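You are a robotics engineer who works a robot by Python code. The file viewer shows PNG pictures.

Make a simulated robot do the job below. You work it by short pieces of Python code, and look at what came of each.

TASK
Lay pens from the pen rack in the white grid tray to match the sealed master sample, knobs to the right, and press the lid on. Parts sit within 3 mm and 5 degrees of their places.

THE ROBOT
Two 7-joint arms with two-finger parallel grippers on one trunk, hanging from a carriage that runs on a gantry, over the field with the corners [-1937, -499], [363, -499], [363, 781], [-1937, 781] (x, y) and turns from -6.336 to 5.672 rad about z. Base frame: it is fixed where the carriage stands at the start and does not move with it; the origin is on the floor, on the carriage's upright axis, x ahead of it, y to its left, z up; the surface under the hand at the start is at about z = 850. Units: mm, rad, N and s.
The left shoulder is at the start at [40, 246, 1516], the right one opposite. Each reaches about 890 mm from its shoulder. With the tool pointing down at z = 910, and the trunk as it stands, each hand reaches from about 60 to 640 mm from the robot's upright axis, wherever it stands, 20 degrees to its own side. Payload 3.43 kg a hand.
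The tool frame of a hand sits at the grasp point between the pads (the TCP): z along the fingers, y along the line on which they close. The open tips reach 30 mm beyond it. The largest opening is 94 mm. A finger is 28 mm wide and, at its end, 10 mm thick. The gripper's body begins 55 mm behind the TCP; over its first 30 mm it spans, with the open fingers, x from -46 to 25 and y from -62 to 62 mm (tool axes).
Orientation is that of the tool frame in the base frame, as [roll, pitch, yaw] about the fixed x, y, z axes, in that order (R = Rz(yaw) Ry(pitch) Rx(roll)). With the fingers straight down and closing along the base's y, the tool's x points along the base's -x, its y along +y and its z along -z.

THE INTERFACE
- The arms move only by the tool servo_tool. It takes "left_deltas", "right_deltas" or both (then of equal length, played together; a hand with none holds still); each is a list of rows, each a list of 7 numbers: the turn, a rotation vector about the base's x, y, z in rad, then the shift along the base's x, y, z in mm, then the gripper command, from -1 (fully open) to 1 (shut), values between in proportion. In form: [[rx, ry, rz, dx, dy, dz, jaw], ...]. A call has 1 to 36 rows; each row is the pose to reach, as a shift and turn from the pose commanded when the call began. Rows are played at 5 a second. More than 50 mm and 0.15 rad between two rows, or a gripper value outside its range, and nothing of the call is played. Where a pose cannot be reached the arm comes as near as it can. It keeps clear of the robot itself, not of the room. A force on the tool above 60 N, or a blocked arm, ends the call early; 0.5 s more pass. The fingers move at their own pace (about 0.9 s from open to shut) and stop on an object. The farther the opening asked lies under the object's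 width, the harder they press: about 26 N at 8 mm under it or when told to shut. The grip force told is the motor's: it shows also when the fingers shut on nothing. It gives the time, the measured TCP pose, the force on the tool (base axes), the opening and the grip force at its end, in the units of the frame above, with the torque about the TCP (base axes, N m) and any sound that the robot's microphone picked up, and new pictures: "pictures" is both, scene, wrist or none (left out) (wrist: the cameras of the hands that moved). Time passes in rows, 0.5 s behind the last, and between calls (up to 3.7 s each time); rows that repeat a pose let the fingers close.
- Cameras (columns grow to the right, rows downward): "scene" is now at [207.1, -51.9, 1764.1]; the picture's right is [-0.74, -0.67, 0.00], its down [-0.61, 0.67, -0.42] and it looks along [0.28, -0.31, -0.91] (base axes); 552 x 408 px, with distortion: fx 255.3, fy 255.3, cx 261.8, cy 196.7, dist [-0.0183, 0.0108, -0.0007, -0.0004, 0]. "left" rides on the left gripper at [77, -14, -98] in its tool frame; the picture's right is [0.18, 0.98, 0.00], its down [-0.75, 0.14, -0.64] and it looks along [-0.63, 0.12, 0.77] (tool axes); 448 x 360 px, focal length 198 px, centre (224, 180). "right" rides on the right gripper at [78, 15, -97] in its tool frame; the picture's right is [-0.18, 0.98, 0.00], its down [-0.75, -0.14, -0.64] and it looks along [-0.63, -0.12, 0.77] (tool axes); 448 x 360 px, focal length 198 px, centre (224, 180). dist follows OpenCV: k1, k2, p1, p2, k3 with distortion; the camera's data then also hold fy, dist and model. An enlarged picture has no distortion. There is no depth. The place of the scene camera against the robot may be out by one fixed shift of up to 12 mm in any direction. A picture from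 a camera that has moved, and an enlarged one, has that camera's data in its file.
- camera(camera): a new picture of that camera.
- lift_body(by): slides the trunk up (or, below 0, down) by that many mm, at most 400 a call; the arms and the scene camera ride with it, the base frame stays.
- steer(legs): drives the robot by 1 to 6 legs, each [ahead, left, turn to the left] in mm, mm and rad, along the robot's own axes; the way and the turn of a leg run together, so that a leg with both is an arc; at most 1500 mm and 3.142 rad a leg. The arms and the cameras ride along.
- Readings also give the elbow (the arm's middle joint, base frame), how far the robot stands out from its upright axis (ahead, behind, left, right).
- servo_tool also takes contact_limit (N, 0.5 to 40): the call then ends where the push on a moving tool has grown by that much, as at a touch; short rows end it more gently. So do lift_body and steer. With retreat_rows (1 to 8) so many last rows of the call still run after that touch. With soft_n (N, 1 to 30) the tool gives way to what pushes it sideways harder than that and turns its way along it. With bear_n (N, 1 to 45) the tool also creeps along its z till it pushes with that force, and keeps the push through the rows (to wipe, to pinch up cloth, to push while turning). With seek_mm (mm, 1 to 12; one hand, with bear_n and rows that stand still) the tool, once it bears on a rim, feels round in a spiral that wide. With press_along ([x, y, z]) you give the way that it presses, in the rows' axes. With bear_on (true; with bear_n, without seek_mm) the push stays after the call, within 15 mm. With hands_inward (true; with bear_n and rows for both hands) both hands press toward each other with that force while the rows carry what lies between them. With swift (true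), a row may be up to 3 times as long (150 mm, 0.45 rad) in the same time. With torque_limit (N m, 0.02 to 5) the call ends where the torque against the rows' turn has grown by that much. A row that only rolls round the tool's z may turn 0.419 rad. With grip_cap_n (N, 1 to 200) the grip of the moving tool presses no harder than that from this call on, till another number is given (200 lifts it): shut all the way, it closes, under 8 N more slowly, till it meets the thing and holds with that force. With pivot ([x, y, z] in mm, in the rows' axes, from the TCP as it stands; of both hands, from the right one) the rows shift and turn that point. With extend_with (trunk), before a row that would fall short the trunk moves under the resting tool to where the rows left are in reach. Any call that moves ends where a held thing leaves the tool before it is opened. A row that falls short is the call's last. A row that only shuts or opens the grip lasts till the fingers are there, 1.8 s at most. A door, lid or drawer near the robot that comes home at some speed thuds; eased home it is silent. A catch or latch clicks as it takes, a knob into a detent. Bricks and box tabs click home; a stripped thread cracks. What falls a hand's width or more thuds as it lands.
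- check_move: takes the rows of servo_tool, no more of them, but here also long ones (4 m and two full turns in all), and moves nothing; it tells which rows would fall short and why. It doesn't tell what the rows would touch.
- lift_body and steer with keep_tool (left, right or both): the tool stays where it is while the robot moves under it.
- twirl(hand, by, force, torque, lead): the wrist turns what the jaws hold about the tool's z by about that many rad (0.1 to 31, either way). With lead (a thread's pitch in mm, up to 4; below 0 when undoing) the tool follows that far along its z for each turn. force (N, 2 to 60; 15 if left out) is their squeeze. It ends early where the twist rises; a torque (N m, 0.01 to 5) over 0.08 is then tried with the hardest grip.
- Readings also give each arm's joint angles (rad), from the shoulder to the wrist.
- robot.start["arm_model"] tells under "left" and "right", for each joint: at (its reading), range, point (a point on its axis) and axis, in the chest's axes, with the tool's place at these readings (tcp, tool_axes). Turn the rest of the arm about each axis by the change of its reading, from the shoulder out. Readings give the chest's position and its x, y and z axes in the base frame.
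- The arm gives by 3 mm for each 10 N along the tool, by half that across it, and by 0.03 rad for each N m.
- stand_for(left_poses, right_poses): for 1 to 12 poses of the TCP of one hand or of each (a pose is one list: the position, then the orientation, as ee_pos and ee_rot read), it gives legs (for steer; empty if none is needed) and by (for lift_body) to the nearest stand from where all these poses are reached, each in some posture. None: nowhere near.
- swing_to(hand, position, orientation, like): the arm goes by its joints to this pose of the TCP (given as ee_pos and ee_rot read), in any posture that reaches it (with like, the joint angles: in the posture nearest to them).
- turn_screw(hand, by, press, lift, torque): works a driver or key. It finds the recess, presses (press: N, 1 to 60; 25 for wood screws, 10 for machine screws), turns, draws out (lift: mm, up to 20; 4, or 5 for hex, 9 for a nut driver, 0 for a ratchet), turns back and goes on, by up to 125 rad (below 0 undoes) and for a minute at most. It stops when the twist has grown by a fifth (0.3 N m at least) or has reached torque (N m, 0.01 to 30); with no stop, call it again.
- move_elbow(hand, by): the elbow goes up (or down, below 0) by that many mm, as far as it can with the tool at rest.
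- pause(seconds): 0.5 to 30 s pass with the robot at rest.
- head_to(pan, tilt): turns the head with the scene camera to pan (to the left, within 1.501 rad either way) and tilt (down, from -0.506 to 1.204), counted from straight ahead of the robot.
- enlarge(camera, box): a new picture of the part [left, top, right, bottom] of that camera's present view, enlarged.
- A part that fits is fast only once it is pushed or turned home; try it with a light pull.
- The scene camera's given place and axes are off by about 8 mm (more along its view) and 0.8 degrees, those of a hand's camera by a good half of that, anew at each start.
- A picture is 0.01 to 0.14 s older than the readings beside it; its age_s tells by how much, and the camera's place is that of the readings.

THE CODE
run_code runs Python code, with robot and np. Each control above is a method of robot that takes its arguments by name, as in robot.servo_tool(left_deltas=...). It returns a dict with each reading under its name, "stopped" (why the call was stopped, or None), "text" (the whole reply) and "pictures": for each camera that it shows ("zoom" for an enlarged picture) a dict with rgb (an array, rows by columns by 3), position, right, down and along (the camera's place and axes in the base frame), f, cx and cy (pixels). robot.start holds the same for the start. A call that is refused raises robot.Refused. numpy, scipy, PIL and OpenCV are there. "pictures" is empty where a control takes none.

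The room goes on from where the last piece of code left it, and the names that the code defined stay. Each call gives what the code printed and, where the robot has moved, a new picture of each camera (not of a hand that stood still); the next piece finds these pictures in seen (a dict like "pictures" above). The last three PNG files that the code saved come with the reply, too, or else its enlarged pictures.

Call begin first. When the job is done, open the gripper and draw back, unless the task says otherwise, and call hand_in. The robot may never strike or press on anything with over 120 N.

Request:
begin()

```text
The code runs in /workdir/runs/start0.
clock: 0.0
left_ee_pos: [457.7, -71.8, 1156.9]
left_ee_rot: [3.141, 0.0, 3.141]
left_ft_force: [0.7, -0.4, 0.8]
left_ft_torque: [0.01, 0.01, -0.01]
left_width: 94.3
left_grasp_force: 0.1
left_joint angles: [0.452, -0.218, -0.742, 1.503, 0.368, -2.005, 0.417]
left_elbow: [204.0, 155.2, 1233.3]
right_ee_pos: [322.4, -496.8, 1132.5]
right_ee_rot: [3.141, 0.001, 3.142]
right_ft_force: [-0.2, -0.5, 0.5]
right_ft_torque: [0.0, 0.01, -0.04]
right_width: 93.9
right_grasp_force: 0.2
right_joint angles: [-0.552, 1.609, 0.138, 1.953, -1.171, -0.12, 1.943]
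right_elbow: [75.8, -587.6, 1515.6]
trunk travel left (down, up): [-669.0, 112.0]
robot x, y, heading: [0.6, 2.0, 0.001]
stands out: [509.0, 94.0, 315.0, 652.0]
chest position: [0.8, -0.0, 1516.3]
chest axes: [[1.0, 0.0, 0.0], [0.0, 1.0, 0.0], [0.0, 0.0, 1.0]]
head pan, tilt: [-0.834, 1.134]
at 0 s; pictures: scene, right, left
```

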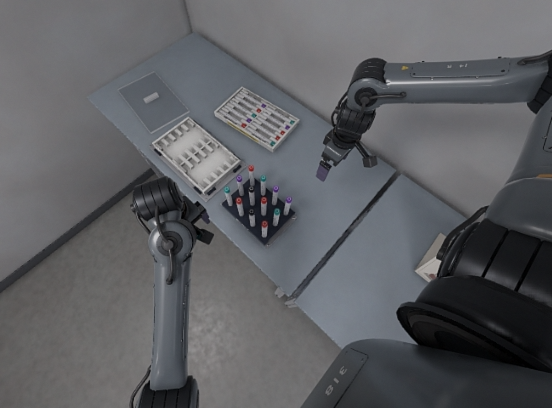

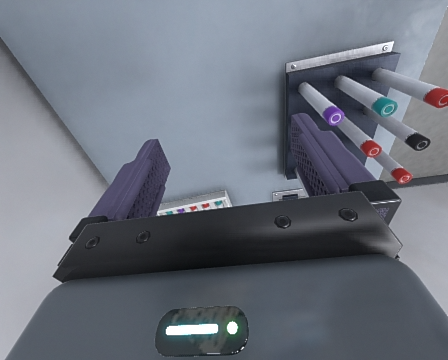

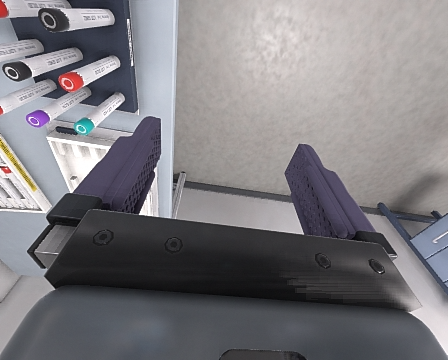

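```python
from PIL import Image
import cv2, json
print({k:(v if k not in('pictures','arm_model','text') else '...') for k,v in robot.start.items()})
print(robot.start['arm_model'])
def save(p,name):
    Image.fromarray(np.asarray(p['rgb']).astype(np.uint8)).save(name)
Z={}
for n,b in dict(sample=[205,80,310,160],tray=[140,110,250,200],rack=[205,160,310,250]).items():
    r=robot.enlarge(camera='scene',box=b); Z[n]=r['pictures']['zoom']; save(Z[n],n+'.png')
    print({k:v for k,v in Z[n].items() if k!='rgb'},Z[n]['rgb'].shape)
```

```text
{'stopped': None, 'text': '...', 'clock': 0.0, 'left_ee_pos': [457.7, -71.8, 1156.9], 'left_ee_rot': [3.141, 0.0, 3.141], 'left_ft_force': [0.7, -0.4, 0.8], 'left_ft_torque': [0.01, 0.01, -0.01], 'left_width': 94.3, 'left_grasp_force': 0.1, 'left_joint angles': [0.452, -0.218, -0.742, 1.503, 0.368, -2.005, 0.417], 'left_elbow': [204.0, 155.2, 1233.3], 'right_ee_pos': [322.4, -496.8, 1132.5], 'right_ee_rot': [3.141, 0.001, 3.142], 'right_ft_force': [-0.2, -0.5, 0.5], 'right_ft_torque': [0.0, 0.01, -0.04], 'right_width': 93.9, 'right_grasp_force': 0.2, 'right_joint angles': [-0.552, 1.609, 0.138, 1.953, -1.171, -0.12, 1.943], 'right_elbow': [75.8, -587.6, 1515.6], 'trunk travel left (down, up)': [-669.0, 112.0], 'robot x, y, heading': [0.6, 2.0, 0.001], 'stands out': [509.0, 94.0, 315.0, 652.0], 'chest position': [0.8, -0.0, 1516.3], 'chest axes': [[1.0, 0.0, 0.0], [0.0, 1.0, 0.0], [0.0, 0.0, 1.0]], 'head pan, tilt': [-0.834, 1.134], 'pictures': '...', 'arm_model': '...'}
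{'left': {'at': [0.45187, -0.21729, -0.74107, 1.50308, 0.36879, -2.00503, 0.41713], 'range': [[-1.15192, 2.96706], [-0.40143, 2.56563], [-2.56563, 2.56563], [0.03491, 2.51327], [-1.46608, 1.46608], [-2.00713, 2.00713], [-3.00197, 3.00197]], 'point': [[40.0, 173.2, 0.0], [40.0, 246.2, 0.0], [83.3, 224.3, -89.3], [203.2, 152.5, -283.5], [392.9, -43.1, -200.7], [457.7, -71.8, -167.8], [457.7, -71.8, -222.8]], 'axis': [[0.0, -1.0, 0.0], [0.8997, 0.0, 0.4366], [-0.4263, 0.2156, 0.8785], [-0.6768, -0.7204, -0.1517], [-0.3847, 0.1705, 0.9072], [-0.4051, -0.9143, 0.0], [0.0, 0.0, 1.0]], 'slides': [False, False, False, False, False, False, False], 'tcp': [457.7, -71.8, -357.8], 'tool_axes': [[-1.0, 0.0, 0.0], [0.0, 1.0, 0.0], [0.0, 0.0, -1.0]]}, 'right': {'at': [-0.55205, 1.60902, 0.13753, 1.95372, -1.17164, -0.12078, 1.9422], 'range': [[-1.15192, 2.96706], [-0.40143, 2.56563], [-2.56563, 2.56563], [0.03491, 2.51327], [-1.46608, 1.46608], [-2.00713, 2.00713], [-3.00197, 3.00197]], 'point': [[40.0, -173.2, 0.0], [40.0, -246.2, 0.0], [42.0, -347.7, 3.3], [75.4, -584.6, -1.5], [324.9, -506.4, -114.5], [321.4, -497.7, -192.1], [321.4, -497.7, -247.1]], 'axis': [[0.0, -1.0, 0.0], [-0.8515, 0.0, 0.5244], [0.0201, -0.9993, 0.0326], [0.4024, 0.0379, 0.9147], [0.3606, -0.9249, -0.1203], [0.9317, 0.3632, 0.0], [0.0, -0.0001, -1.0]], 'slides': [False, False, False, False, False, False, False], 'tcp': [321.4, -497.7, -382.1], 'tool_axes': [[-1.0, -0.0003, 0.0], [-0.0003, 1.0, -0.0001], [0.0, -0.0001, -1.0]]}}
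{'position': array([ 207.1,  -51.9, 1764.1]), 'right': array([-0.7404, -0.6721,  0.    ]), 'down': array([-0.6093,  0.6712, -0.4222]), 'along': array([ 0.2838, -0.3126, -0.9065]), 'f': 1305.0, 'cx': 297.9, 'cy': 598.2, 'age_s': 0.089} (411, 552, 3)
{'position': array([ 207.1,  -51.9, 1764.1]), 'right': array([-0.7404, -0.6721,  0.    ]), 'down': array([-0.6093,  0.6712, -0.4222]), 'along': array([ 0.2838, -0.3126, -0.9065]), 'f': 1160.8, 'cx': 580.6, 'cy': 395.5, 'age_s': 0.089} (411, 552, 3)
{'position': array([ 207.1,  -51.9, 1764.1]), 'right': array([-0.7404, -0.6721,  0.    ]), 'down': array([-0.6093,  0.6712, -0.4222]), 'along': array([ 0.2838, -0.3126, -0.9065]), 'f': 1163.1, 'cx': 295.6, 'cy': 167.4, 'age_s': 0.089} (411, 552, 3)
at 0 s; pictures: sample.png, tray.png, rack.png
```

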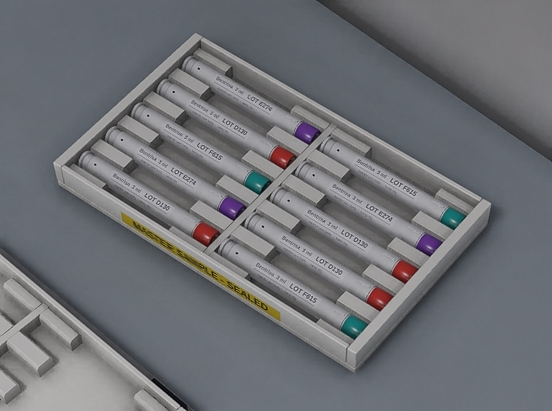

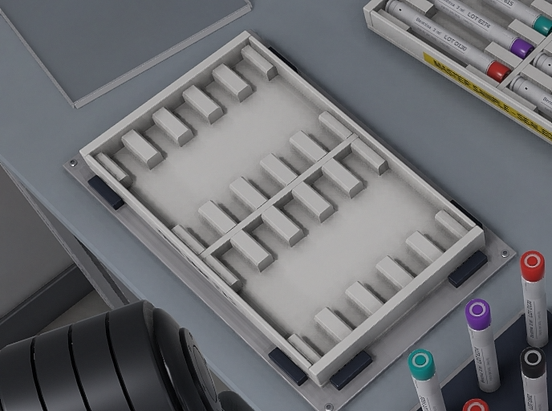

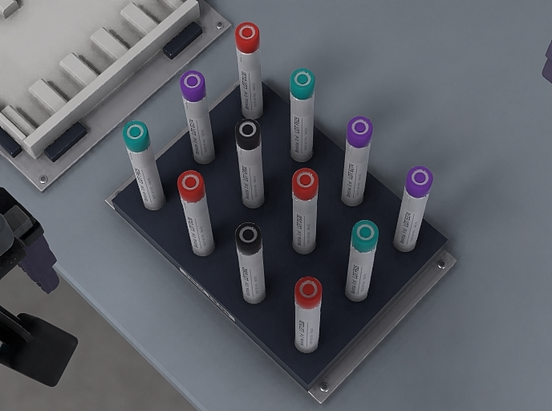

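```python
def ray(p,u,v):
    x=(u-p['cx'])/p['f']; y=(v-p['cy'])/p.get('fy',p['f'])
    if 'dist' in p and p['dist'] is not None:
        K=np.array([[p['f'],0,p['cx']],[0,p.get('fy',p['f']),p['cy']],[0,0,1.]])
        x,y=cv2.undistortPoints(np.array([[[u,v]]],float),K,np.array(p['dist'],float))[0,0]
    d=np.array(p['along'])+x*np.array(p['right'])+y*np.array(p['down'])
    return np.array(p['position'],float),d/np.linalg.norm(d)
def bp(p,u,v,z):
    o,d=ray(p,u,v); return o+d*(z-o[2])/d[2]
def proj(p,X):
    X=np.atleast_2d(X)-np.array(p['position'])
    z=X@np.array(p['along']); return np.stack([p['cx']+p['f']*(X@np.array(p['right']))/z,p['cy']+p['f']*(X@np.array(p['down']))/z],1)
np.set_printoptions(precision=1,suppress=True,linewidth=160)
print('sample',[bp(Z['sample'],*q,880) for q in [(196,34),(490,203),(354,350),(54,163)]])
print('tray',[bp(Z['tray'],*q,885) for q in [(247,31),(484,230),(315,377),(80,151)]])
print('plate',[bp(Z['tray'],*q,853) for q in [(63,165),(517,253)]])
print('rack',[bp(Z['rack'],*q,890) for q in [(112,200),(448,240),(310,390)]])
print('pens',[bp(Z['rack'],*q,980) for q in [(135,132),(191,82),(247,33),(190,182),(247,129),(302,78),(247,234),(305,180),(360,128),(308,289),(365,232),(419,178)]])
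r=robot.enlarge(camera='scene',box=[105,60,205,140]); Z['lid']=r['pictures']['zoom']; save(Z['lid'],'lid.png')
print(robot.start['pictures']['scene'].keys())
```

```text
sample [array([ 946. , -723.9,  880. ]), array([ 615.1, -750. ,  880. ]), array([ 600.7, -553.9,  880. ]), array([ 929.2, -526.2,  880. ])]
tray [array([ 988.5, -427. ,  885. ]), array([ 656.1, -417.9,  885. ]), array([ 659.4, -217.5,  885. ]), array([ 993.6, -228.4,  885. ])]
plate [array([1021. , -213.8,  853. ]), array([ 632.6, -433.7,  853. ])]
rack [array([ 572.2, -230.6,  890. ]), array([ 346.5, -388.1,  890. ]), array([ 347. , -222.3,  890. ])]
pens [array([ 562.1, -262.7,  980. ]), array([ 561. , -321.9,  980. ]), array([ 559.2, -382.9,  980. ]), array([ 502.4, -261. ,  980. ]), array([ 501.3, -321.3,  980. ]), array([ 500.1, -381.9,  980. ]), array([ 442.9, -259.2,  980. ]), array([ 440.5, -319.4,  980. ]), array([ 438.6, -379.3,  980. ]), array([ 382.1, -257.8,  980. ]), array([ 380.6, -317.9,  980. ]), array([ 379.1, -377.3,  980. ])]
dict_keys(['position', 'right', 'down', 'along', 'f', 'cx', 'cy', 'fy', 'dist', 'model', 'age_s', 'rgb'])
at 0 s; pictures: lid.png
```

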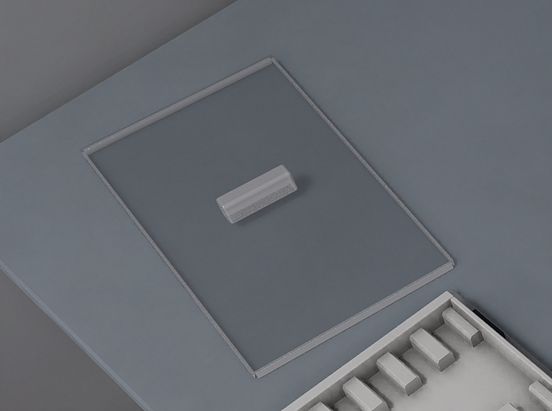

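```python
print('lid',[bp(Z['lid'],*q,858) for q in [(273,58),(455,264),(255,376),(83,150)]], bp(Z['lid'],256,188,880))
pi=np.pi
for nm,poses in dict(lid=[[1190,-330,880,pi,0,pi]],tray=[[900,-320,880,pi,0,pi],[740,-320,880,pi,0,pi]]).items():
    for h in ['left','right']:
        try:
            r=robot.stand_for(**{h+'_poses':poses}); print(nm,h,r['text'])
        except Exception as e: print(e)
```

```text
lid [array([1371.9, -518.9,  858. ]), array([1032.8, -463.6,  858. ]), array([1064.8, -262.5,  858. ]), array([1405.1, -318.3,  858. ])] [1217.6 -390.9  880. ]
lid left legs: [[363.0, -375.0, 0.0], [0.0, 0.0, -1.047]]
by: -300.0
lid right legs: [[363.0, -225.0, 0.0], [0.0, 0.0, 1.047]]
by: -300.0
tray left legs: [[363.0, -300.0, 0.0], [0.0, 0.0, -0.262]]
by: -200.0
tray right legs: [[363.0, 0.0, 0.0]]
by: -200.0
at 0 s; pictures: scene
```

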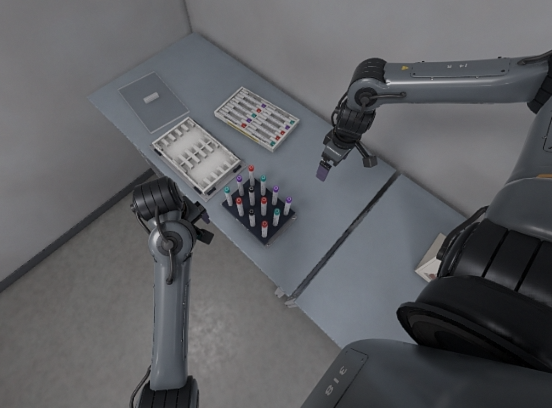

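```python
ims=[]
for pan,tilt in [(-1.5,0.8),(0,0.6),(1.4,0.6)]:
    r=robot.head_to(pan=pan,tilt=tilt); ims.append(r['pictures']['scene']); save(ims[-1],f'look{len(ims)}.png')
    print(r['pictures']['scene']['position'])
print(r['text'])
```

```text
[ 166.8  -96.  1792.2]
[ 266.8   -0.  1812.5]
[ 178.3  105.3 1812.5]
clock: 5.4
left_ee_pos: [457.7, -71.8, 1156.9]
left_ee_rot: [3.141, 0.0, 3.141]
left_ft_force: [-0.2, -0.8, -0.4]
left_ft_torque: [-0.02, -0.01, -0.01]
left_width: 94.3
left_grasp_force: 0.0
left_joint angles: [0.452, -0.216, -0.742, 1.503, 0.368, -2.005, 0.417]
left_elbow: [204.0, 155.2, 1233.3]
right_ee_pos: [322.4, -496.8, 1132.5]
right_ee_rot: [3.141, 0.001, 3.142]
right_ft_force: [-0.3, 0.1, 0.3]
right_ft_torque: [0.02, 0.01, -0.01]
right_width: 93.9
right_grasp_force: 0.1
right_joint angles: [-0.552, 1.609, 0.138, 1.953, -1.171, -0.12, 1.943]
right_elbow: [75.8, -587.6, 1515.6]
trunk travel left (down, up): [-669.0, 112.0]
robot x, y, heading: [0.6, 2.0, 0.001]
stands out: [509.0, 94.0, 315.0, 652.0]
chest position: [0.8, -0.0, 1516.3]
chest axes: [[1.0, 0.0, 0.0], [0.0, 1.0, 0.0], [0.0, 0.0, 1.0]]
head pan, tilt: [1.398, 0.602]
at 5 s; pictures: scene, look1.png, look2.png, look3.png
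```

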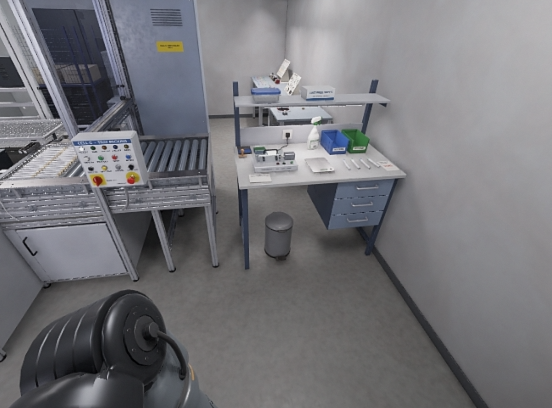

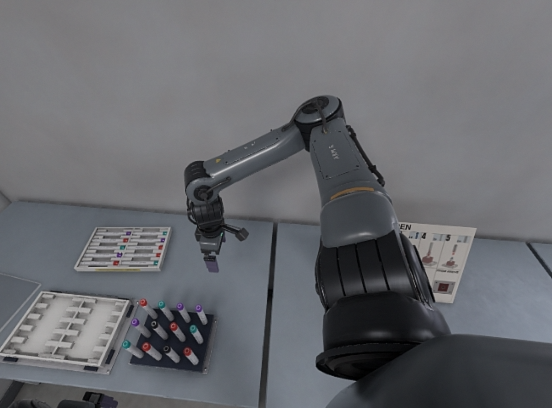

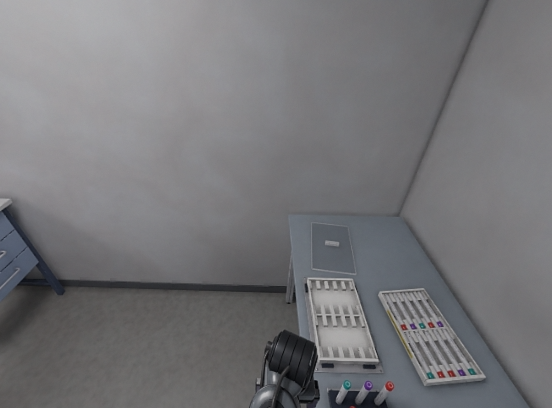

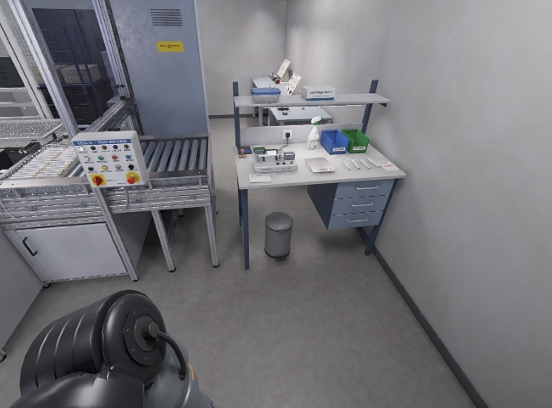

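```python
print('wall',bp(ims[0],100,205,850),bp(ims[0],400,230,850),'card',bp(ims[0],455,302,850))
def show(r,keys=('stopped','clock','robot x, y, heading','chest position','left_ee_pos','left_ee_rot','left_width','left_grasp_force','left_ft_force','left_joint angles','left_elbow')):
    for k in keys:
        if k in r: print(k,':',r[k],end=' | ')
    print()
r=robot.steer(legs=[[362,150,0],[0,0,-pi/2]]); print(r['text'])
r=robot.head_to(pan=0.7,tilt=1.1); S=r['pictures']['scene']; print(S['position'])
```

```text
wall [1035.8 -893.1  850. ] [-416.1 -840.7  850. ] card [-519.3 -517.4  850. ]
clock: 11.6
left_ee_pos: [284.7, -306.2, 1157.0]
left_ee_rot: [-3.141, 0.0, 1.556]
left_ft_force: [0.3, 0.8, -0.2]
left_ft_torque: [-0.01, -0.01, 0.01]
left_width: 94.3
left_grasp_force: 0.1
left_joint angles: [0.452, -0.216, -0.742, 1.503, 0.368, -2.005, 0.417]
left_elbow: [510.6, -52.6, 1235.5]
right_ee_pos: [-139.5, -162.9, 1132.8]
right_ee_rot: [-3.141, -0.001, 1.555]
right_ft_force: [-0.7, 1.2, 0.5]
right_ft_torque: [0.01, 0.01, 0.01]
right_width: 93.9
right_grasp_force: 0.0
right_joint angles: [-0.552, 1.607, 0.138, 1.953, -1.173, -0.122, 1.941]
right_elbow: [-221.7, 85.4, 1514.3]
trunk travel left (down, up): [-669.0, 112.0]
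robot x, y, heading: [362.2, 149.5, -1.587]
stands out: [509.0, 94.0, 314.0, 652.0]
chest position: [362.8, 150.1, 1515.4]
chest axes: [[-0.0154, -0.9999, -0.0001], [0.9999, -0.0154, -0.0001], [0.0001, -0.0001, 1.0]]
head pan, tilt: [1.398, 0.602]
[ 407.1  -66.2 1766.7]
at 13 s; pictures: scene, right, left
```

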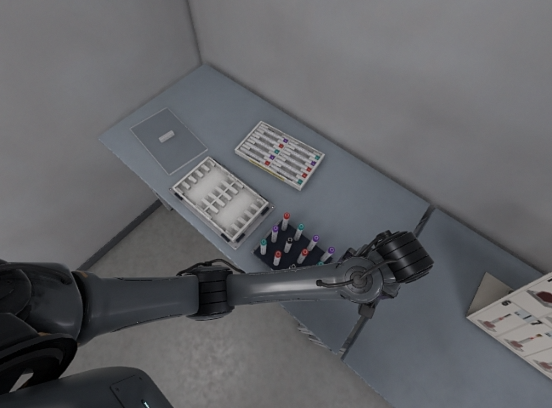

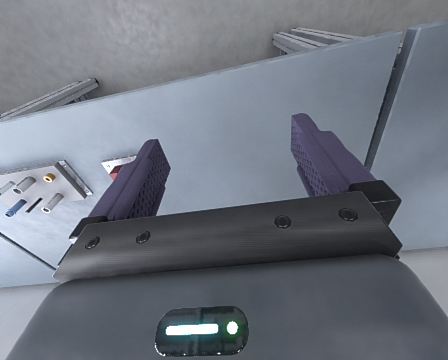

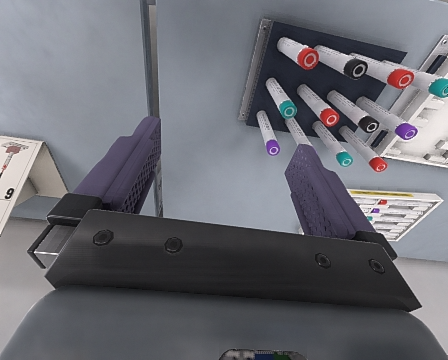

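```python
from scipy.spatial.transform import Rotation as Rot
from scipy.optimize import least_squares
AM=robot.start['arm_model']
def fk(q,hand='left',allpts=False):
    m=AM[hand]; R=np.eye(3); t=np.zeros(3); pts=[]
    for i in range(7):
        p=np.array(m['point'][i]); a=np.array(m['axis'][i]); a=a/np.linalg.norm(a)
        pts.append(R@p+t)
        Ri=Rot.from_rotvec(a*(q[i]-m['at'][i])).as_matrix()
        t=R@(p-Ri@p)+t; R=R@Ri
    P=R@np.array(m['tcp'])+t; Rt=R@np.array(m['tool_axes']).T
    return (P,Rt,np.array(pts)) if allpts else (P,Rt)
def chest(r): return np.array(r['chest position']),np.array(r['chest axes']).T
def rpy2R(e): return Rot.from_euler('xyz',e).as_matrix()
def R2rpy(R): return Rot.from_matrix(R).as_euler('xyz').tolist()
st=r
c,C=chest(r); P,Rt=fk(r['left_joint angles']); print(c+C@P, r['left_ee_pos'], R2rpy(C@Rt))
Z2={}
for n,b in dict(s1=[230,115,295,170],s2=[265,140,330,195],rk=[248,205,340,275]).items():
    Z2[n]=robot.enlarge(camera='scene',box=b)['pictures']['zoom']; 
    Image.fromarray(Z2[n]['rgb']).resize((1104,822),Image.LANCZOS).save(n+'.png')
```

```text
[ 283.9 -306.3 1157.8] [285.2, -306.3, 1157.0] [3.141488534417797, 0.0004354661717551611, 1.5542344690429806]
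at 13 s; pictures: s1.png, s2.png, rk.png
```

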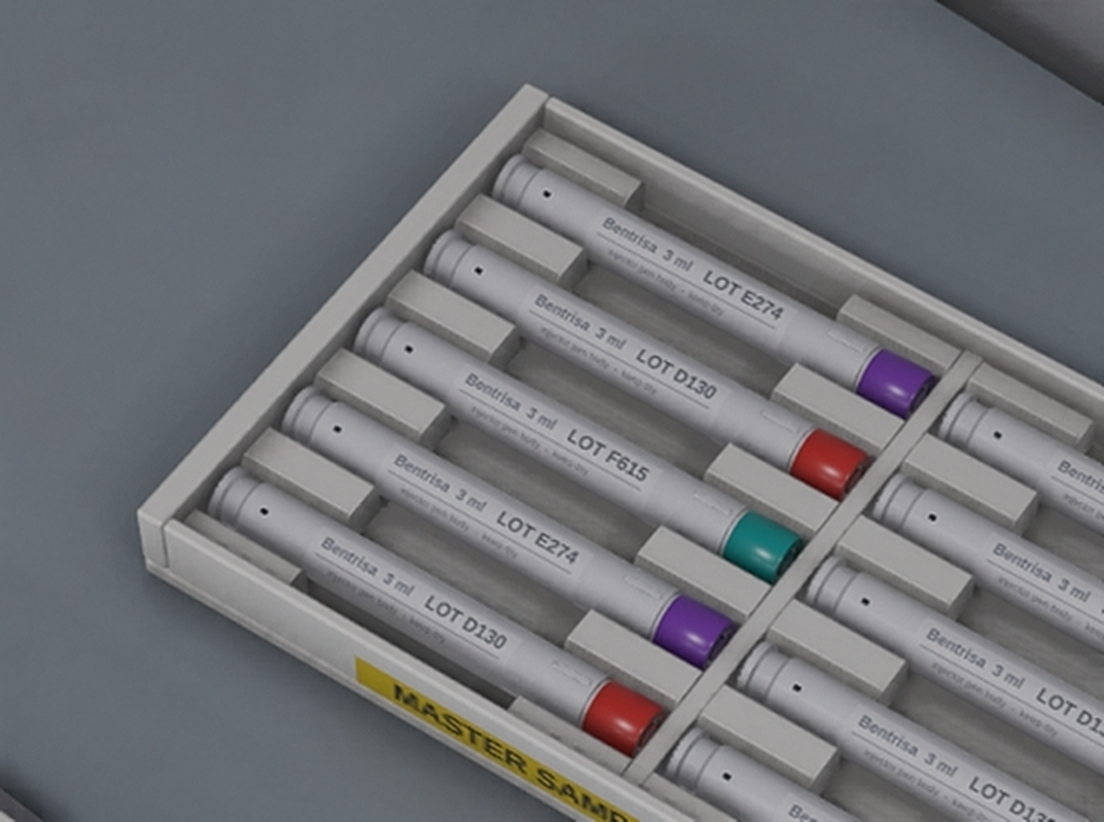

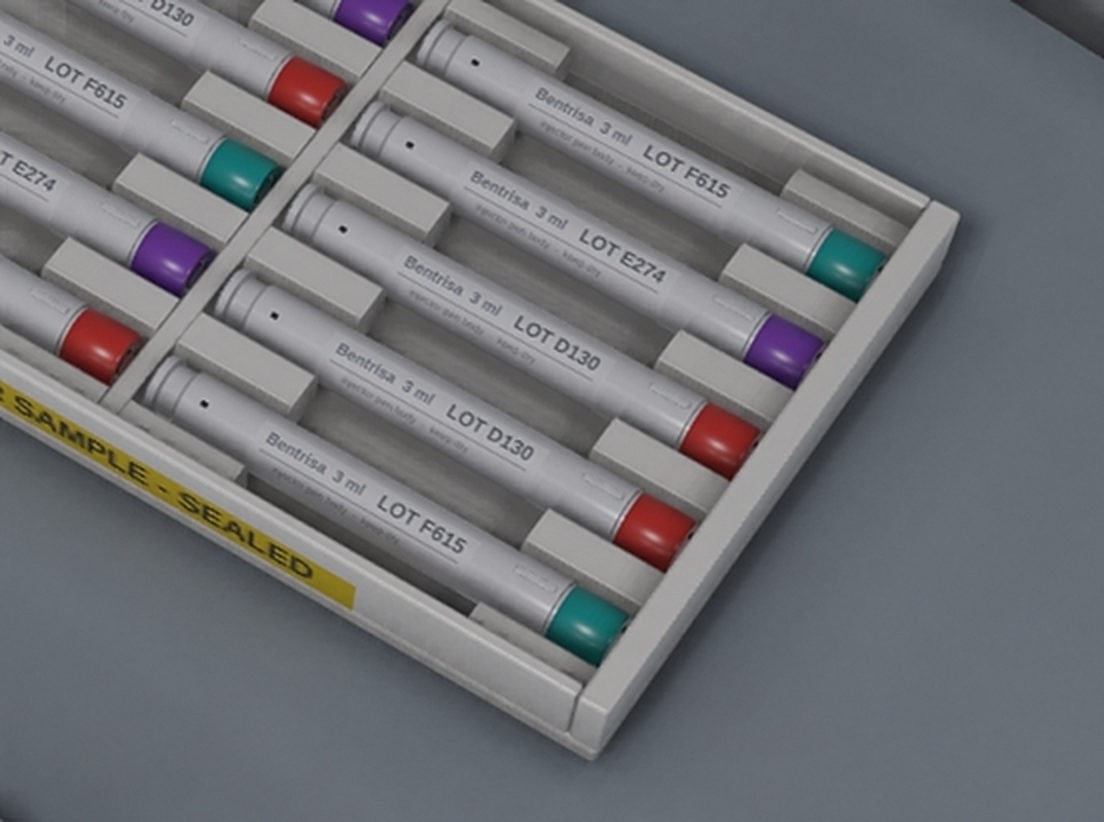

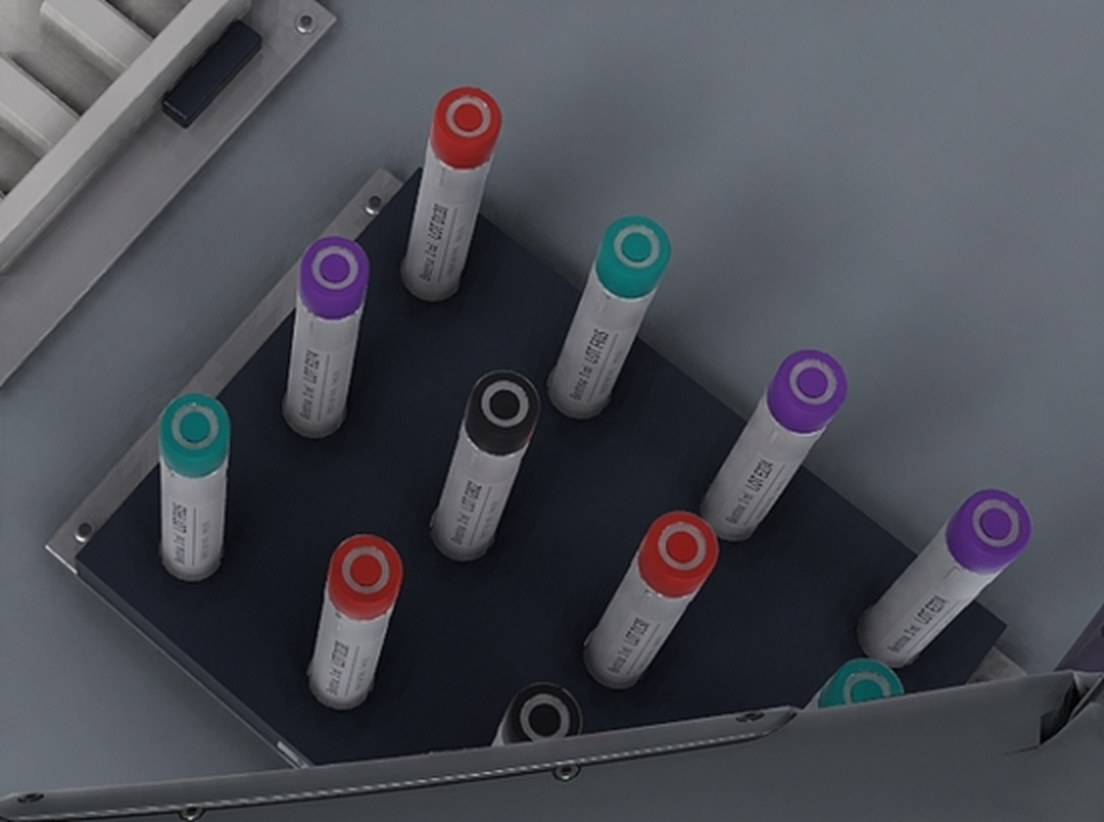

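```python
def ik(P,R,q0,c,C,hand='left',w=0.02,qref=None):
    rng=np.array(AM[hand]['range']); Pc=C.T@(np.array(P,float)-c); Rc=C.T@R
    qref=np.array(q0 if qref is None else qref)
    def f(q):
        p,r_=fk(q,hand); return np.r_[(p-Pc)/100,Rot.from_matrix(r_@Rc.T).as_rotvec()*2,w*(q-qref)]
    s=least_squares(f,np.clip(q0,rng[:,0]+1e-3,rng[:,1]-1e-3),bounds=(rng[:,0],rng[:,1]))
    e=f(s.x); return s.x,np.linalg.norm(e[:3])*100,np.linalg.norm(e[3:6])/2
JAW={'left':-1.0,'right':-1.0}
def jawfor(w): return float(np.clip(1-2*w/94.0,-1,1))
def cur(hand='left'): return np.array(st[hand+'_ee_pos'],float),rpy2R(st[hand+'_ee_rot'])
def mkrows(wps,hand='left',jaw=None,step=30,rstep=0.12,hold=0):
    P0,R0=cur(hand); rows=[]; Pp,Rp=P0,R0; j=JAW[hand] if jaw is None else jaw
    for P,R in wps:
        P=Pp if P is None else np.array(P,float); R=Rp if R is None else R
        rv=Rot.from_matrix(R@Rp.T).as_rotvec()
        n=int(max(1,np.ceil(np.linalg.norm(P-Pp)/step),np.ceil(np.linalg.norm(rv)/rstep)))
        for i in range(1,n+1):
            Pi=Pp+(P-Pp)*i/n; Ri=Rot.from_rotvec(rv*i/n).as_matrix()@Rp
            rows.append([*Rot.from_matrix(Ri@R0.T).as_rotvec(),*(Pi-P0),j])
        Pp,Rp=P,R
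    rows+= [rows[-1]]*hold
    return [[float(x) for x in r_] for r_ in rows]
def go(wps,hand='left',jaw=None,step=30,rstep=0.12,hold=0,check=True,**kw):
    global st
    rows=mkrows(wps,hand,jaw,step,rstep,hold)
    assert len(rows)<=36,len(rows)
    if check:
        t=robot.check_move(**{hand+'_deltas':rows})['text']
        if not okmove(t): raise RuntimeError(t)
    r=robot.servo_tool(**{hand+'_deltas':rows},**kw); st=r
    if jaw is not None: JAW[hand]=jaw
    if r['stopped']: print('STOPPED',r['stopped'])
    return r
def Rtool(zdir,xhint):
    z=np.array(zdir,float); z/=np.linalg.norm(z); x=np.array(xhint,float); x=x-z*(x@z); x/=np.linalg.norm(x)
    return np.stack([x,np.cross(z,x),z],1)
def Rdown(az): # camera side (tool x) toward azimuth az
    return Rtool([0,0,-1],[np.cos(az),np.sin(az),0])
rows=mkrows([([470,-300,1130],Rdown(pi/2))])
r=robot.check_move(left_deltas=rows); print(r)
rows=mkrows([([1470,-300,1130],Rdown(pi/2))],step=300)
r=robot.check_move(left_deltas=rows); print(r)
```

```text
{'stopped': None, 'text': "left hand would fall short: row 2, 3, 4, 5, 6, 7 (row 2: the arm would meet the robot's body; short by 29.0 mm and 0.0 rad; another posture of the arm reaches the last pose; with extend_with the robot looks for a place from which the rows are in reach)", 'left hand would fall short': "row 2, 3, 4, 5, 6, 7 (row 2: the arm would meet the robot's body; short by 29.0 mm and 0.0 rad; another posture of the arm reaches the last pose; with extend_with the robot looks for a place from which the rows are in reach)", 'pictures': {}}
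{'stopped': None, 'text': "left hand would fall short: row 1, 2, 3, 4 (row 1: the arm would meet the robot's body; short by 284.0 mm and 0.0 rad; no clear posture reaches the last pose from here; with extend_with the robot looks for a place from which the rows are in reach)", 'left hand would fall short': "row 1, 2, 3, 4 (row 1: the arm would meet the robot's body; short by 284.0 mm and 0.0 rad; no clear posture reaches the last pose from here; with extend_with the robot looks for a place from which the rows are in reach)", 'pictures': {}}
at 13 s; pictures: scene
```

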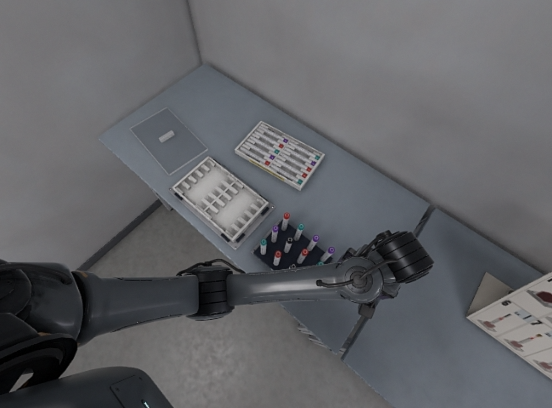

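```python
np.set_printoptions(precision=2,suppress=True,linewidth=170)
rngL=np.array(AM['left']['range'])
def Rz(a): return Rot.from_euler('z',a).as_matrix()
def Rpick(alpha,az,camup=True): # az: azimuth from pen toward the hand
    h=np.array([np.cos(az),np.sin(az),0]); z=-h*np.sin(alpha)+np.array([0,0,-np.cos(alpha)])
    return Rtool(z,[0,0,1] if camup else [0,0,-1])
def Rplace(alpha,yaw=0,camup=True):
    b=pi/2-alpha; z=[np.sin(b),0,-np.cos(b)]
    return Rz(yaw)@Rtool(z,[-1,0,0] if camup else [1,0,0])
def margin(q): return np.min(np.minimum(q-rngL[:,0],rngL[:,1]-q))
rs=np.random.RandomState(0)
def sols(P,R,c,C,n=12,hand='left'):
    out=[]; rng=np.array(AM[hand]['range'])
    for i in range(n):
        q0=rs.uniform(rng[:,0],rng[:,1]); q,ep,er=ik(P,R,q0,c,C,hand,w=0.02,qref=rng.mean(1))
        if ep<2 and er<0.02 and not any(np.abs(q-o).max()<0.2 for o in out): out.append(q)
    return out
import time; t0=time.time()
for hd,y,z in [(-pi/2,150,1400),(-pi/2,50,1450),(-1.1,100,1400),(-2.0,100,1400)]:
    c=np.array([362,y,z]); C=Rz(hd); print('stand',hd,y,z)
    for nm,P,R in [('pick',[470,-320,950],Rpick(1.35,pi/2)),('place',[820,-320,880],Rplace(1.35))]:
        for q in sols(P,R,c,C,8): print('  ',nm,q,round(margin(q),2),'elbow',(c+C@fk(q,allpts=True)[2][3]).round())
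print(time.time()-t0)
```

```text
stand -1.5707963267948966 150 1400
   pick [ 0.1   0.41 -1.17  1.66  1.06 -0.34 -2.79] 0.21 elbow [ 717.   65. 1081.]
   pick [-0.43 -0.4  -0.05  1.75 -0.03  0.    2.74] 0.0 elbow [ 474.  210. 1104.]
   place [ 0.22  0.22  0.05  1.34  0.82 -1.54  0.65] 0.47 elbow [ 682.    8. 1084.]
   place [ 0.5  -0.08  0.52  1.16  1.4  -1.05 -0.27] 0.07 elbow [ 595.  -78. 1116.]
   place [ 0.95  0.91 -1.42  1.25 -1.18 -0.45 -2.87] 0.13 elbow [ 857.  -82. 1269.]
stand -1.5707963267948966 50 1450
   pick [-0.14  0.38 -1.16  1.63  1.13 -0.1  -2.81] 0.19 elbow [ 709.   41. 1126.]
   pick [-0.65 -0.4  -0.02  1.74 -0.15  0.23  2.73] 0.0 elbow [ 475.  173. 1182.]
   place [-0.03  0.08  0.23  1.52  0.87 -1.4   0.48] 0.48 elbow [ 642.  -12. 1112.]
   place [ 0.69  1.06 -1.36  1.49 -1.01 -0.55 -2.84] 0.16 elbow [ 888. -118. 1306.]
stand -1.1 100 1400
   pick [-0.44 -0.4  -0.29  1.61 -0.2  -0.06  2.6 ] 0.0 elbow [ 427.  205. 1108.]
   pick [ 0.3   0.24 -1.5   1.54  0.87 -0.34 -2.74] 0.26 elbow [ 692.  108. 1080.]
   place [ 0.49 -0.06 -0.3   1.    0.82 -1.4   0.58] 0.34 elbow [ 658.   -3. 1117.]
   place [ 1.28  0.25 -2.    0.91 -1.06 -0.15 -2.88] 0.13 elbow [ 795.  -81. 1292.]
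stand -2.0 100 1400
   pick [-0.41  0.46 -0.82  1.91  1.3  -0.14 -2.88] 0.12 elbow [ 731.    2. 1103.]
   pick [ 2.88  2.57  2.1   1.89  1.47 -0.25 -2.82] 0.0 elbow [ 742.  -51. 1107.]
   pick [-0.74 -0.4   0.07  2.    0.15  0.17  2.95] 0.0 elbow [ 529.  186. 1148.]
   place [-0.03  1.58 -0.93  1.76 -0.73 -0.34 -2.58] 0.43 elbow [ 870. -196. 1376.]
   place [-1.15  1.95 -0.18  1.79 -0.38 -0.21 -2.3 ] 0.0 elbow [ 807. -281. 1420.]
   place [ 0.43 -0.07  1.29  1.63  1.46 -1.   -0.79] 0.01 elbow [ 512. -176. 1094.]
   place [ 2.65  2.55 -2.49  1.63 -1.47 -1.04  3.  ] 0.0 elbow [ 799.  -28. 1149.]
9.339808702468872
at 13 s; pictures: none, as the robot has not moved
```

```python
def ikm(P,R,q0,c,C,hand='left'):
    rng=np.array(AM[hand]['range']); Pc=C.T@(np.array(P,float)-c); Rc=C.T@R
    def f(q):
        p,r_=fk(q,hand); m=np.minimum(q-rng[:,0],rng[:,1]-q)
        return np.r_[(p-Pc)/10,Rot.from_matrix(r_@Rc.T).as_rotvec()*20,0.3*np.exp(-m*2.5)]
    s=least_squares(f,np.clip(q0,rng[:,0]+1e-3,rng[:,1]-1e-3),bounds=(rng[:,0],rng[:,1]))
    e=f(s.x); return s.x,np.linalg.norm(e[:3])*10,np.linalg.norm(e[3:6])/20
qp=np.array([0.1,0.8,-1.17,1.66,0.6,-0.34,-2.4]); ql=np.array([0.4,1.3,-1.2,1.5,-0.8,-0.4,-2.6])
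for hd,y,z in [(-pi/2,150,1350),(-pi/2,150,1250),(-pi/2,80,1350),(-1.9,150,1300),(-1.2,150,1300),(-1.9,80,1400)]:
    c=np.array([362,y,z]); C=Rz(hd); print('stand',hd,y,z)
    for nm,P,R,q0 in [('pick',[560,-260,950],Rpick(1.35,pi/2),qp),('pick',[380,-380,950],Rpick(1.35,pi/2+.3),qp),('pick',[440,-320,950],Rpick(1.35,pi/2+1.),qp),('pick',[500,-380,950],Rpick(1.35,pi/2-.8),qp),('place',[740,-245,880],Rplace(1.35),ql),('place',[890,-400,880],Rplace(1.35),ql)]:
        q,ep,er=ikm(P,R,q0,c,C); print('  ',nm,q,round(margin(q),2),round(ep,1),'elbow',(c+C@fk(q,allpts=True)[2][3]).round())
```

```text
stand -1.5707963267948966 150 1350
   pick [-0.07  0.73 -1.11  2.03  1.1  -0.34 -2.82] 0.18 0.0 elbow [ 812.  115. 1078.]
   pick [ 0.32 -0.06 -1.19  1.27  1.41 -0.48 -2.98] 0.02 0.1 elbow [ 558.   -7. 1034.]
   pick [ 0.04 -0.4  -0.62  1.24  1.47  0.1  -3.  ] 0.0 20.6 elbow [ 459.   74. 1046.]
   pick [ 0.68  0.92 -1.49  1.69  0.32  0.08 -2.18] 0.82 0.0 elbow [ 858.  -37. 1172.]
   place [ 1.43  0.95 -2.09  1.79 -1.14 -0.36 -2.3 ] 0.33 0.0 elbow [ 869. -104. 1304.]
   place [ 1.45  0.7  -2.28  0.9  -0.94  0.17 -2.79] 0.21 0.0 elbow [ 808. -160. 1298.]
stand -1.5707963267948966 150 1250
   pick [ 0.28  0.86 -1.46  2.32  1.42 -0.57 -3.  ] 0.0 0.8 elbow [ 845.   39. 1016.]
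   pick [ 0.48  0.09 -1.33  1.56  1.47 -0.66 -3.  ] 0.0 21.2 elbow [608. -54. 952.]
   pick [ 0.02 -0.4  -0.67  1.42  1.47  0.22 -3.  ] 0.0 38.1 elbow [458.  78. 946.]
   pick [ 0.76  1.06 -1.38  1.95  0.17 -0.06 -2.11] 0.56 0.0 elbow [ 889.  -26. 1114.]
   place [ 1.79  1.   -2.24  2.   -1.27 -0.21 -2.18] 0.2 0.0 elbow [ 880.  -93. 1276.]
   place [ 1.7   0.81 -2.28  1.12 -1.12  0.13 -2.79] 0.21 0.0 elbow [ 838. -141. 1263.]
stand -1.5707963267948966 80 1350
   pick [-0.3   0.73 -1.06  2.13  1.14 -0.18 -2.92] 0.08 0.1 elbow [ 812.  107. 1086.]
   pick [ 0.17 -0.02 -1.23  1.43  1.47 -0.34 -3.  ] 0.0 8.3 elbow [ 573.  -27. 1018.]
   pick [-0.19 -0.4  -0.67  1.42  1.47  0.25 -3.  ] 0.0 20.8 elbow [ 458.   72. 1046.]
   pick [ 0.57  1.02 -1.53  1.87  0.43  0.03 -2.28] 0.64 0.0 elbow [ 880.  -73. 1178.]
   place [ 1.36  1.09 -2.07  2.   -1.16 -0.5  -2.24] 0.31 0.0 elbow [ 895. -135. 1298.]
   place [ 1.48  0.95 -2.18  1.27 -0.98 -0.07 -2.76] 0.25 0.0 elbow [ 868. -176. 1313.]
stand -1.9 150 1300
   pick [-0.65  0.68 -0.61  2.32  1.16 -0.22 -2.97] 0.03 0.1 elbow [ 818.  106. 1066.]
   pick [ 0.13  0.19 -0.94  1.67  1.47 -0.37 -3.  ] 0.0 20.4 elbow [599. -40. 968.]
   pick [ 0.82  0.74 -1.57  1.95  0.   -2.01 -0.85] 0.0 55.2 elbow [ 712. -222. 1115.]
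   pick [ 0.19  1.34 -1.14  2.02  0.57 -0.02 -2.16] 0.5 0.0 elbow [ 877. -103. 1199.]
   place [ 1.02  1.55 -1.59  2.11 -1.24 -0.44 -2.26] 0.22 0.0 elbow [ 891. -108. 1279.]
   place [ 1.53  1.39 -2.08  1.33 -1.1  -0.1  -2.84] 0.16 0.0 elbow [ 865. -155. 1282.]
stand -1.2 150 1300
   pick [ 0.57  0.62 -1.66  2.    1.03 -0.6  -2.69] 0.32 0.0 elbow [ 823.  119. 1051.]
   pick [ 1.25 -0.23 -2.13  1.37 -0.11 -1.56 -0.94] 0.17 0.0 elbow [ 621. -117. 1183.]
   pick [ 0.15 -0.4  -1.07  1.15  1.47 -0.13 -3.  ] 0.0 26.7 elbow [ 481.   88. 1005.]
   pick [ 0.94  0.54 -1.57  1.53  0.05  0.13 -2.14] 0.87 0.0 elbow [ 833.   23. 1120.]
   place [ 1.62  0.41 -2.18  1.57 -1.14 -0.11 -2.35] 0.33 0.0 elbow [ 826.  -57. 1298.]
   place [ 1.39  0.02 -2.57  0.3  -0.94  0.6  -2.86] 0.0 8.4 elbow [ 714. -109. 1213.]
stand -1.9 80 1400
   pick [-0.73  0.53 -0.66  2.01  1.14  0.06 -2.8 ] 0.2 0.0 elbow [ 787.   87. 1159.]
   pick [-0.07  0.01 -0.86  1.49  1.47 -0.16 -3.  ] 0.0 1.9 elbow [ 563.  -28. 1060.]
   pick [-0.25 -0.4  -0.38  1.53  1.47  0.23 -3.  ] 0.0 18.6 elbow [ 462.   55. 1095.]
   pick [-0.03  1.14 -1.15  1.85  0.72  0.12 -2.32] 0.67 0.0 elbow [ 859. -140. 1231.]
   place [ 0.58  1.46 -1.54  2.04 -0.86 -0.63 -2.37] 0.48 0.0 elbow [ 885. -181. 1343.]
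   place [ 1.13  1.4  -1.98  1.4  -0.81 -0.15 -2.77] 0.23 0.0 elbow [ 870. -213. 1352.]
at 13 s; pictures: none, as the robot has not moved
```

```python
RP=Rdown(pi)                       # right pick
RH=Rtool([1,0,0],[0,1,0])          # right handover
RL=Rdown(0)                        # left take/place
qr=np.array([0.3,0.9,-0.8,1.6,0,-1.0,0]); qlf=np.array([0.3,0.7,-0.6,1.5,0,-1.0,0])
for hd,y,z in [(-pi/2,150,1450),(-pi/2,80,1450),(-1.3,80,1450),(-1.3,30,1450),(-1.3,80,1400)]:
    c=np.array([362,y,z]); C=Rz(hd); print('stand',hd,y,z)
    for h,nm,P,R,q0 in [('right','pick',[560,-380,1000],RP,qr),('right','pick',[380,-260,1000],RP,qr),('right','up',[560,-380,1170],RP,qr),('right','up',[380,-260,1170],RP,qr),('right','hand',[560,-300,1130],RH,qr),
        ('left','hand',[640,-300,1150],RL,qlf),('left','place',[740,-245,880],RL,qlf),('left','place',[900,-400,880],RL,qlf)]:
        q,ep,er=ikm(P,R,q0,c,C,h); print('  ',h,nm,q,round(margin(q),2),round(ep,1),'elbow',(c+C@fk(q,h,allpts=True)[2][3]).round())
```

```text
stand -1.5707963267948966 150 1450
   right pick [ 0.81 -0.4  -0.67  0.63 -0.82 -1.23 -0.01] 0.0 24.0 elbow [ 266. -128. 1259.]
   right pick [ 0.21 -0.07 -0.73  1.63  0.33 -1.85 -1.16] 0.16 0.0 elbow [ 160.   17. 1126.]
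   right up [ 1.66 -0.4  -1.85  0.78 -1.27  0.27  1.23] 0.0 20.1 elbow [ 276. -190. 1470.]
   right up [ 0.21 -0.15 -0.6   1.98  0.   -2.01 -0.95] 0.0 27.7 elbow [ 184.   14. 1131.]
   right hand [ 0.71  0.22 -1.21  1.37 -0.39  0.41  2.2 ] 0.62 0.0 elbow [  70. -117. 1201.]
   left hand [ 0.11  0.01  0.08  2.11  0.   -2.01 -1.65] 0.0 25.2 elbow [ 614.   41. 1117.]
   left place [ 1.    0.98 -1.76  1.51 -0.88 -0.27  0.46] 0.59 0.0 elbow [ 872.  -67. 1328.]
   left place [ 0.73  0.37  0.37  0.37 -0.03 -1.17 -2.05] 0.34 0.1 elbow [ 742. -120. 1238.]
stand -1.5707963267948966 80 1450
   right pick [ 0.9  -0.4  -0.96  0.64 -1.25 -1.01  0.6 ] 0.0 12.5 elbow [ 272. -208. 1277.]
   right pick [ 0.08  0.02 -0.82  1.83  0.25 -1.88 -0.99] 0.13 0.0 elbow [ 132.   -9. 1114.]
   right up [ 1.62 -0.4  -1.7   0.92 -1.42  0.12  1.33] 0.0 8.1 elbow [ 277. -260. 1460.]
   right up [ 0.06 -0.05 -0.72  2.19  0.   -2.01 -0.85] 0.0 30.5 elbow [ 155.   -4. 1115.]
   right hand [ 0.58  0.29 -1.22  1.59 -0.35  0.27  2.16] 0.69 0.0 elbow [  47. -152. 1178.]
   left hand [-0.11 -0.01  0.09  2.34  0.   -2.01 -1.66] 0.0 26.6 elbow [ 608.   45. 1110.]
   left place [ 0.84  1.12 -1.67  1.71 -0.83 -0.39  0.46] 0.63 0.0 elbow [ 899.  -90. 1330.]
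   left place [ 1.07  0.81 -1.85  0.76 -0.87  0.19  0.07] 0.6 0.0 elbow [ 834. -179. 1320.]
stand -1.3 80 1450
   right pick [ 1.41 -0.19 -2.03  0.98 -1.13  0.1   1.5 ] 0.22 0.0 elbow [ 309. -310. 1385.]
   right pick [-0.07  0.14 -0.63  2.01  0.24 -1.88 -0.88] 0.12 0.0 elbow [ 109.  -35. 1111.]
   right up [ 1.89 -0.14 -2.09  1.33 -1.08  0.43  1.76] 0.26 0.0 elbow [ 292. -313. 1538.]
   right up [-0.1   0.06 -0.53  2.39  0.   -2.01 -0.77] 0.0 31.7 elbow [ 130.  -20. 1110.]
   right hand [ 0.35  0.5  -0.97  1.8  -0.31  0.18  2.11] 0.71 0.0 elbow [  33. -180. 1165.]
   left hand [ 0.1  -0.02 -0.2   2.12  0.   -2.01 -1.64] 0.0 25.3 elbow [ 615.   41. 1116.]
   left place [-0.02  0.01  0.18  1.56 -0.56 -1.54 -1.46] 0.41 0.0 elbow [ 626.   87. 1111.]
   left place [ 0.75  0.19  0.15  0.43 -0.09 -1.2  -2.  ] 0.4 0.1 elbow [ 742. -115. 1229.]
stand -1.3 30 1450
   right pick [ 1.43 -0.16 -2.02  1.18 -1.13  0.02  1.65] 0.24 0.0 elbow [ 302. -365. 1389.]
   right pick [-0.13  0.2  -0.74  2.1   0.21 -1.87 -0.74] 0.13 0.0 elbow [  84.  -68. 1114.]
   right up [ 1.92 -0.13 -2.05  1.5  -1.06  0.38  1.91] 0.27 0.0 elbow [ 290. -361. 1549.]
   right up [-0.17  0.13 -0.64  2.49  0.   -2.01 -0.65] 0.0 31.4 elbow [ 101.  -49. 1112.]
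   right hand [ 0.28  0.52 -1.03  1.9  -0.23  0.11  2.07] 0.61 0.0 elbow [  22. -211. 1160.]
   left hand [-0.05  0.01 -0.19  2.29  0.   -2.01 -1.66] 0.0 26.5 elbow [ 611.   44. 1110.]
   left place [ 1.    0.88 -1.8   1.66 -0.91 -0.41  0.41] 0.56 0.0 elbow [ 895.  -69. 1314.]
   left place [ 0.53  0.27  0.15  0.77 -0.58 -1.3  -1.55] 0.67 0.0 elbow [ 752. -102. 1185.]
stand -1.3 80 1400
   right pick [ 1.56 -0.16 -2.06  1.13 -1.12  0.19  1.61] 0.24 0.0 elbow [ 303. -320. 1382.]
   right pick [-0.08  0.05 -0.54  2.12  0.01 -2.01 -0.77] 0.0 1.5 elbow [ 133.  -24. 1060.]
   right up [ 2.01 -0.14 -2.1   1.37 -1.07  0.54  1.79] 0.27 0.0 elbow [ 287. -301. 1527.]
   right up [-0.08  0.05 -0.53  2.48  0.   -2.01 -0.77] 0.0 44.7 elbow [ 134.  -24. 1060.]
   right hand [ 0.35  0.5  -0.88  1.92 -0.38  0.07  2.17] 0.6 0.0 elbow [  32. -181. 1116.]
   left hand [ 0.12 -0.02 -0.2   2.21  0.   -2.01 -1.64] 0.0 37.4 elbow [ 616.   35. 1068.]
   left place [-0.05  0.03 -0.01  1.73  0.3  -1.69 -2.13] 0.32 0.0 elbow [ 625.   96. 1060.]
   left place [ 0.68  0.24  0.14  0.7  -0.51 -1.38 -1.6 ] 0.63 0.0 elbow [ 753.  -91. 1163.]
at 13 s; pictures: none, as the robot has not moved
```

```python
qr=np.array([1.0,0.7,-1.6,1.7,-0.9,-0.4,0.8]); qlf=np.array([0.9,1.1,-1.7,1.6,-0.85,-0.3,0.4])
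for hd,y,z in [(-1.3,30,1480),(-1.15,0,1470),(-1.15,50,1440),(-1.0,0,1450)]:
    c=np.array([362,y,z]); C=Rz(hd); print('stand',hd,y,z)
    for h,nm,P,R,q0 in [('right','pick',[560,-380,1000],RP,qr),('right','pick',[380,-260,1000],RP,qr),('right','up',[560,-380,1160],RP,qr),('right','up',[380,-260,1160],RP,qr),('right','hand',[620,-320,1080],RH,[0.3,0.7,-1,1.6,-.3,.1,2]),
        ('left','hand',[700,-320,1140],RL,qlf),('left','place',[740,-245,880],RL,qlf),('left','place',[900,-400,880],RL,qlf)]:
        q,ep,er=ikm(P,R,np.array(q0),c,C,h); print('  ',h,nm,q,round(margin(q),2),round(ep,1),'elbow',(c+C@fk(q,h,allpts=True)[2][3]).round())
```

```text
stand -1.3 30 1480
   right pick [ 1.33 -0.17 -1.99  1.08 -1.13 -0.04  1.57] 0.23 0.0 elbow [ 304. -356. 1389.]
   right pick [ 1.37  0.25 -2.12  1.97 -1.08 -0.41  1.95] 0.39 0.0 elbow [ 168. -403. 1397.]
   right up [ 1.81 -0.14 -2.06  1.45 -1.08  0.29  1.88] 0.26 0.0 elbow [ 294. -368. 1543.]
   right up [ 1.9   0.21 -2.08  2.3  -1.03 -0.04  2.27] 0.21 0.0 elbow [ 179. -398. 1574.]
   right hand [ 0.41  0.33 -1.21  1.5  -0.11  0.28  2.04] 0.73 0.0 elbow [  93. -233. 1182.]
   left hand [ 1.82  0.75 -2.15  1.99 -1.13  0.01  0.92] 0.34 0.0 elbow [ 884. -139. 1529.]
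   left place [ 0.91  0.84 -1.75  1.56 -0.87 -0.42  0.34] 0.6 0.0 elbow [ 884.  -67. 1322.]
   left place [ 1.09  0.36 -2.19  0.41 -0.76  0.44  0.12] 0.37 0.1 elbow [ 777. -188. 1313.]
stand -1.15 0 1470
   right pick [ 1.41  0.   -2.04  1.39 -1.08 -0.07  1.83] 0.38 0.0 elbow [ 315. -429. 1403.]
   right pick [ 1.37  0.31 -2.15  2.13 -1.1  -0.5   2.18] 0.36 0.0 elbow [ 212. -462. 1386.]
   right up [ 1.87  0.02 -2.07  1.7  -1.04  0.24  2.09] 0.42 0.0 elbow [ 306. -428. 1557.]
   right up [ 1.93  0.26 -2.09  2.47 -1.04 -0.09  2.52] 0.04 0.1 elbow [ 229. -452. 1574.]
   right hand [ 0.28  0.46 -1.14  1.69 -0.    0.19  2.01] 0.82 0.0 elbow [  81. -278. 1169.]
   left hand [ 1.85  0.59 -2.15  1.98 -1.1   0.05  0.91] 0.37 0.0 elbow [ 874. -132. 1535.]
   left place [ 0.99  0.73 -1.81  1.56 -0.91 -0.42  0.32] 0.56 0.0 elbow [ 880.  -56. 1313.]
   left place [ 1.12  0.21 -2.3   0.37 -0.76  0.49  0.13] 0.26 0.2 elbow [ 766. -185. 1305.]
stand -1.15 50 1440
   right pick [ 1.5   0.03 -2.06  1.34 -1.08  0.04  1.76] 0.39 0.0 elbow [ 308. -388. 1401.]
   right pick [ 1.49  0.41 -2.14  2.14 -1.09 -0.37  2.08] 0.38 0.0 elbow [ 184. -423. 1397.]
   right up [ 1.93  0.05 -2.1   1.6  -1.05  0.35  1.97] 0.42 0.0 elbow [ 294. -379. 1546.]
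   right up [ 2.03  0.4  -2.09  2.42 -1.05  0.04  2.34] 0.09 0.1 elbow [ 176. -401. 1568.]
   right hand [ 0.32  0.47 -1.02  1.7  -0.13  0.18  2.06] 0.82 0.0 elbow [  82. -244. 1146.]
   left hand [ 1.91  0.48 -2.15  1.82 -1.09  0.19  0.88] 0.37 0.0 elbow [ 848. -105. 1528.]
   left place [ 1.14  0.64 -1.9   1.5  -0.96 -0.31  0.41] 0.51 0.0 elbow [ 871.  -49. 1309.]
   left place [ 1.15  0.1  -2.57  0.25 -0.63  0.71  0.34] 0.0 5.9 elbow [ 741. -151. 1277.]
stand -1.0 0 1450
   right pick [ 1.49  0.18 -2.07  1.6  -1.06 -0.09  1.98] 0.41 0.0 elbow [ 329. -468. 1409.]
   right pick [ 1.4   0.42 -2.17  2.26 -1.12 -0.53  2.34] 0.25 0.0 elbow [ 249. -491. 1379.]
   right up [ 1.95  0.2  -2.1   1.86 -1.04  0.23  2.2 ] 0.43 0.0 elbow [ 315. -458. 1559.]
   right up [ 1.61  0.47 -1.73  2.51 -1.47 -0.04  2.6 ] 0.0 13.6 elbow [ 241. -501. 1456.]
   right hand [ 0.14  0.56 -1.    1.84  0.05  0.12  1.99] 0.67 0.0 elbow [  76. -302. 1154.]
   left hand [ 1.89  0.38 -2.14  1.86 -1.07  0.17  0.86] 0.4 0.0 elbow [ 846. -109. 1537.]
   left place [ 1.11  0.56 -1.9   1.5  -0.96 -0.35  0.33] 0.5 0.0 elbow [ 865.  -42. 1306.]
   left place [ 1.14  0.   -2.57  0.25 -0.65  0.66  0.28] 0.0 6.5 elbow [ 737. -159. 1283.]
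at 13 s; pictures: none, as the robot has not moved
```

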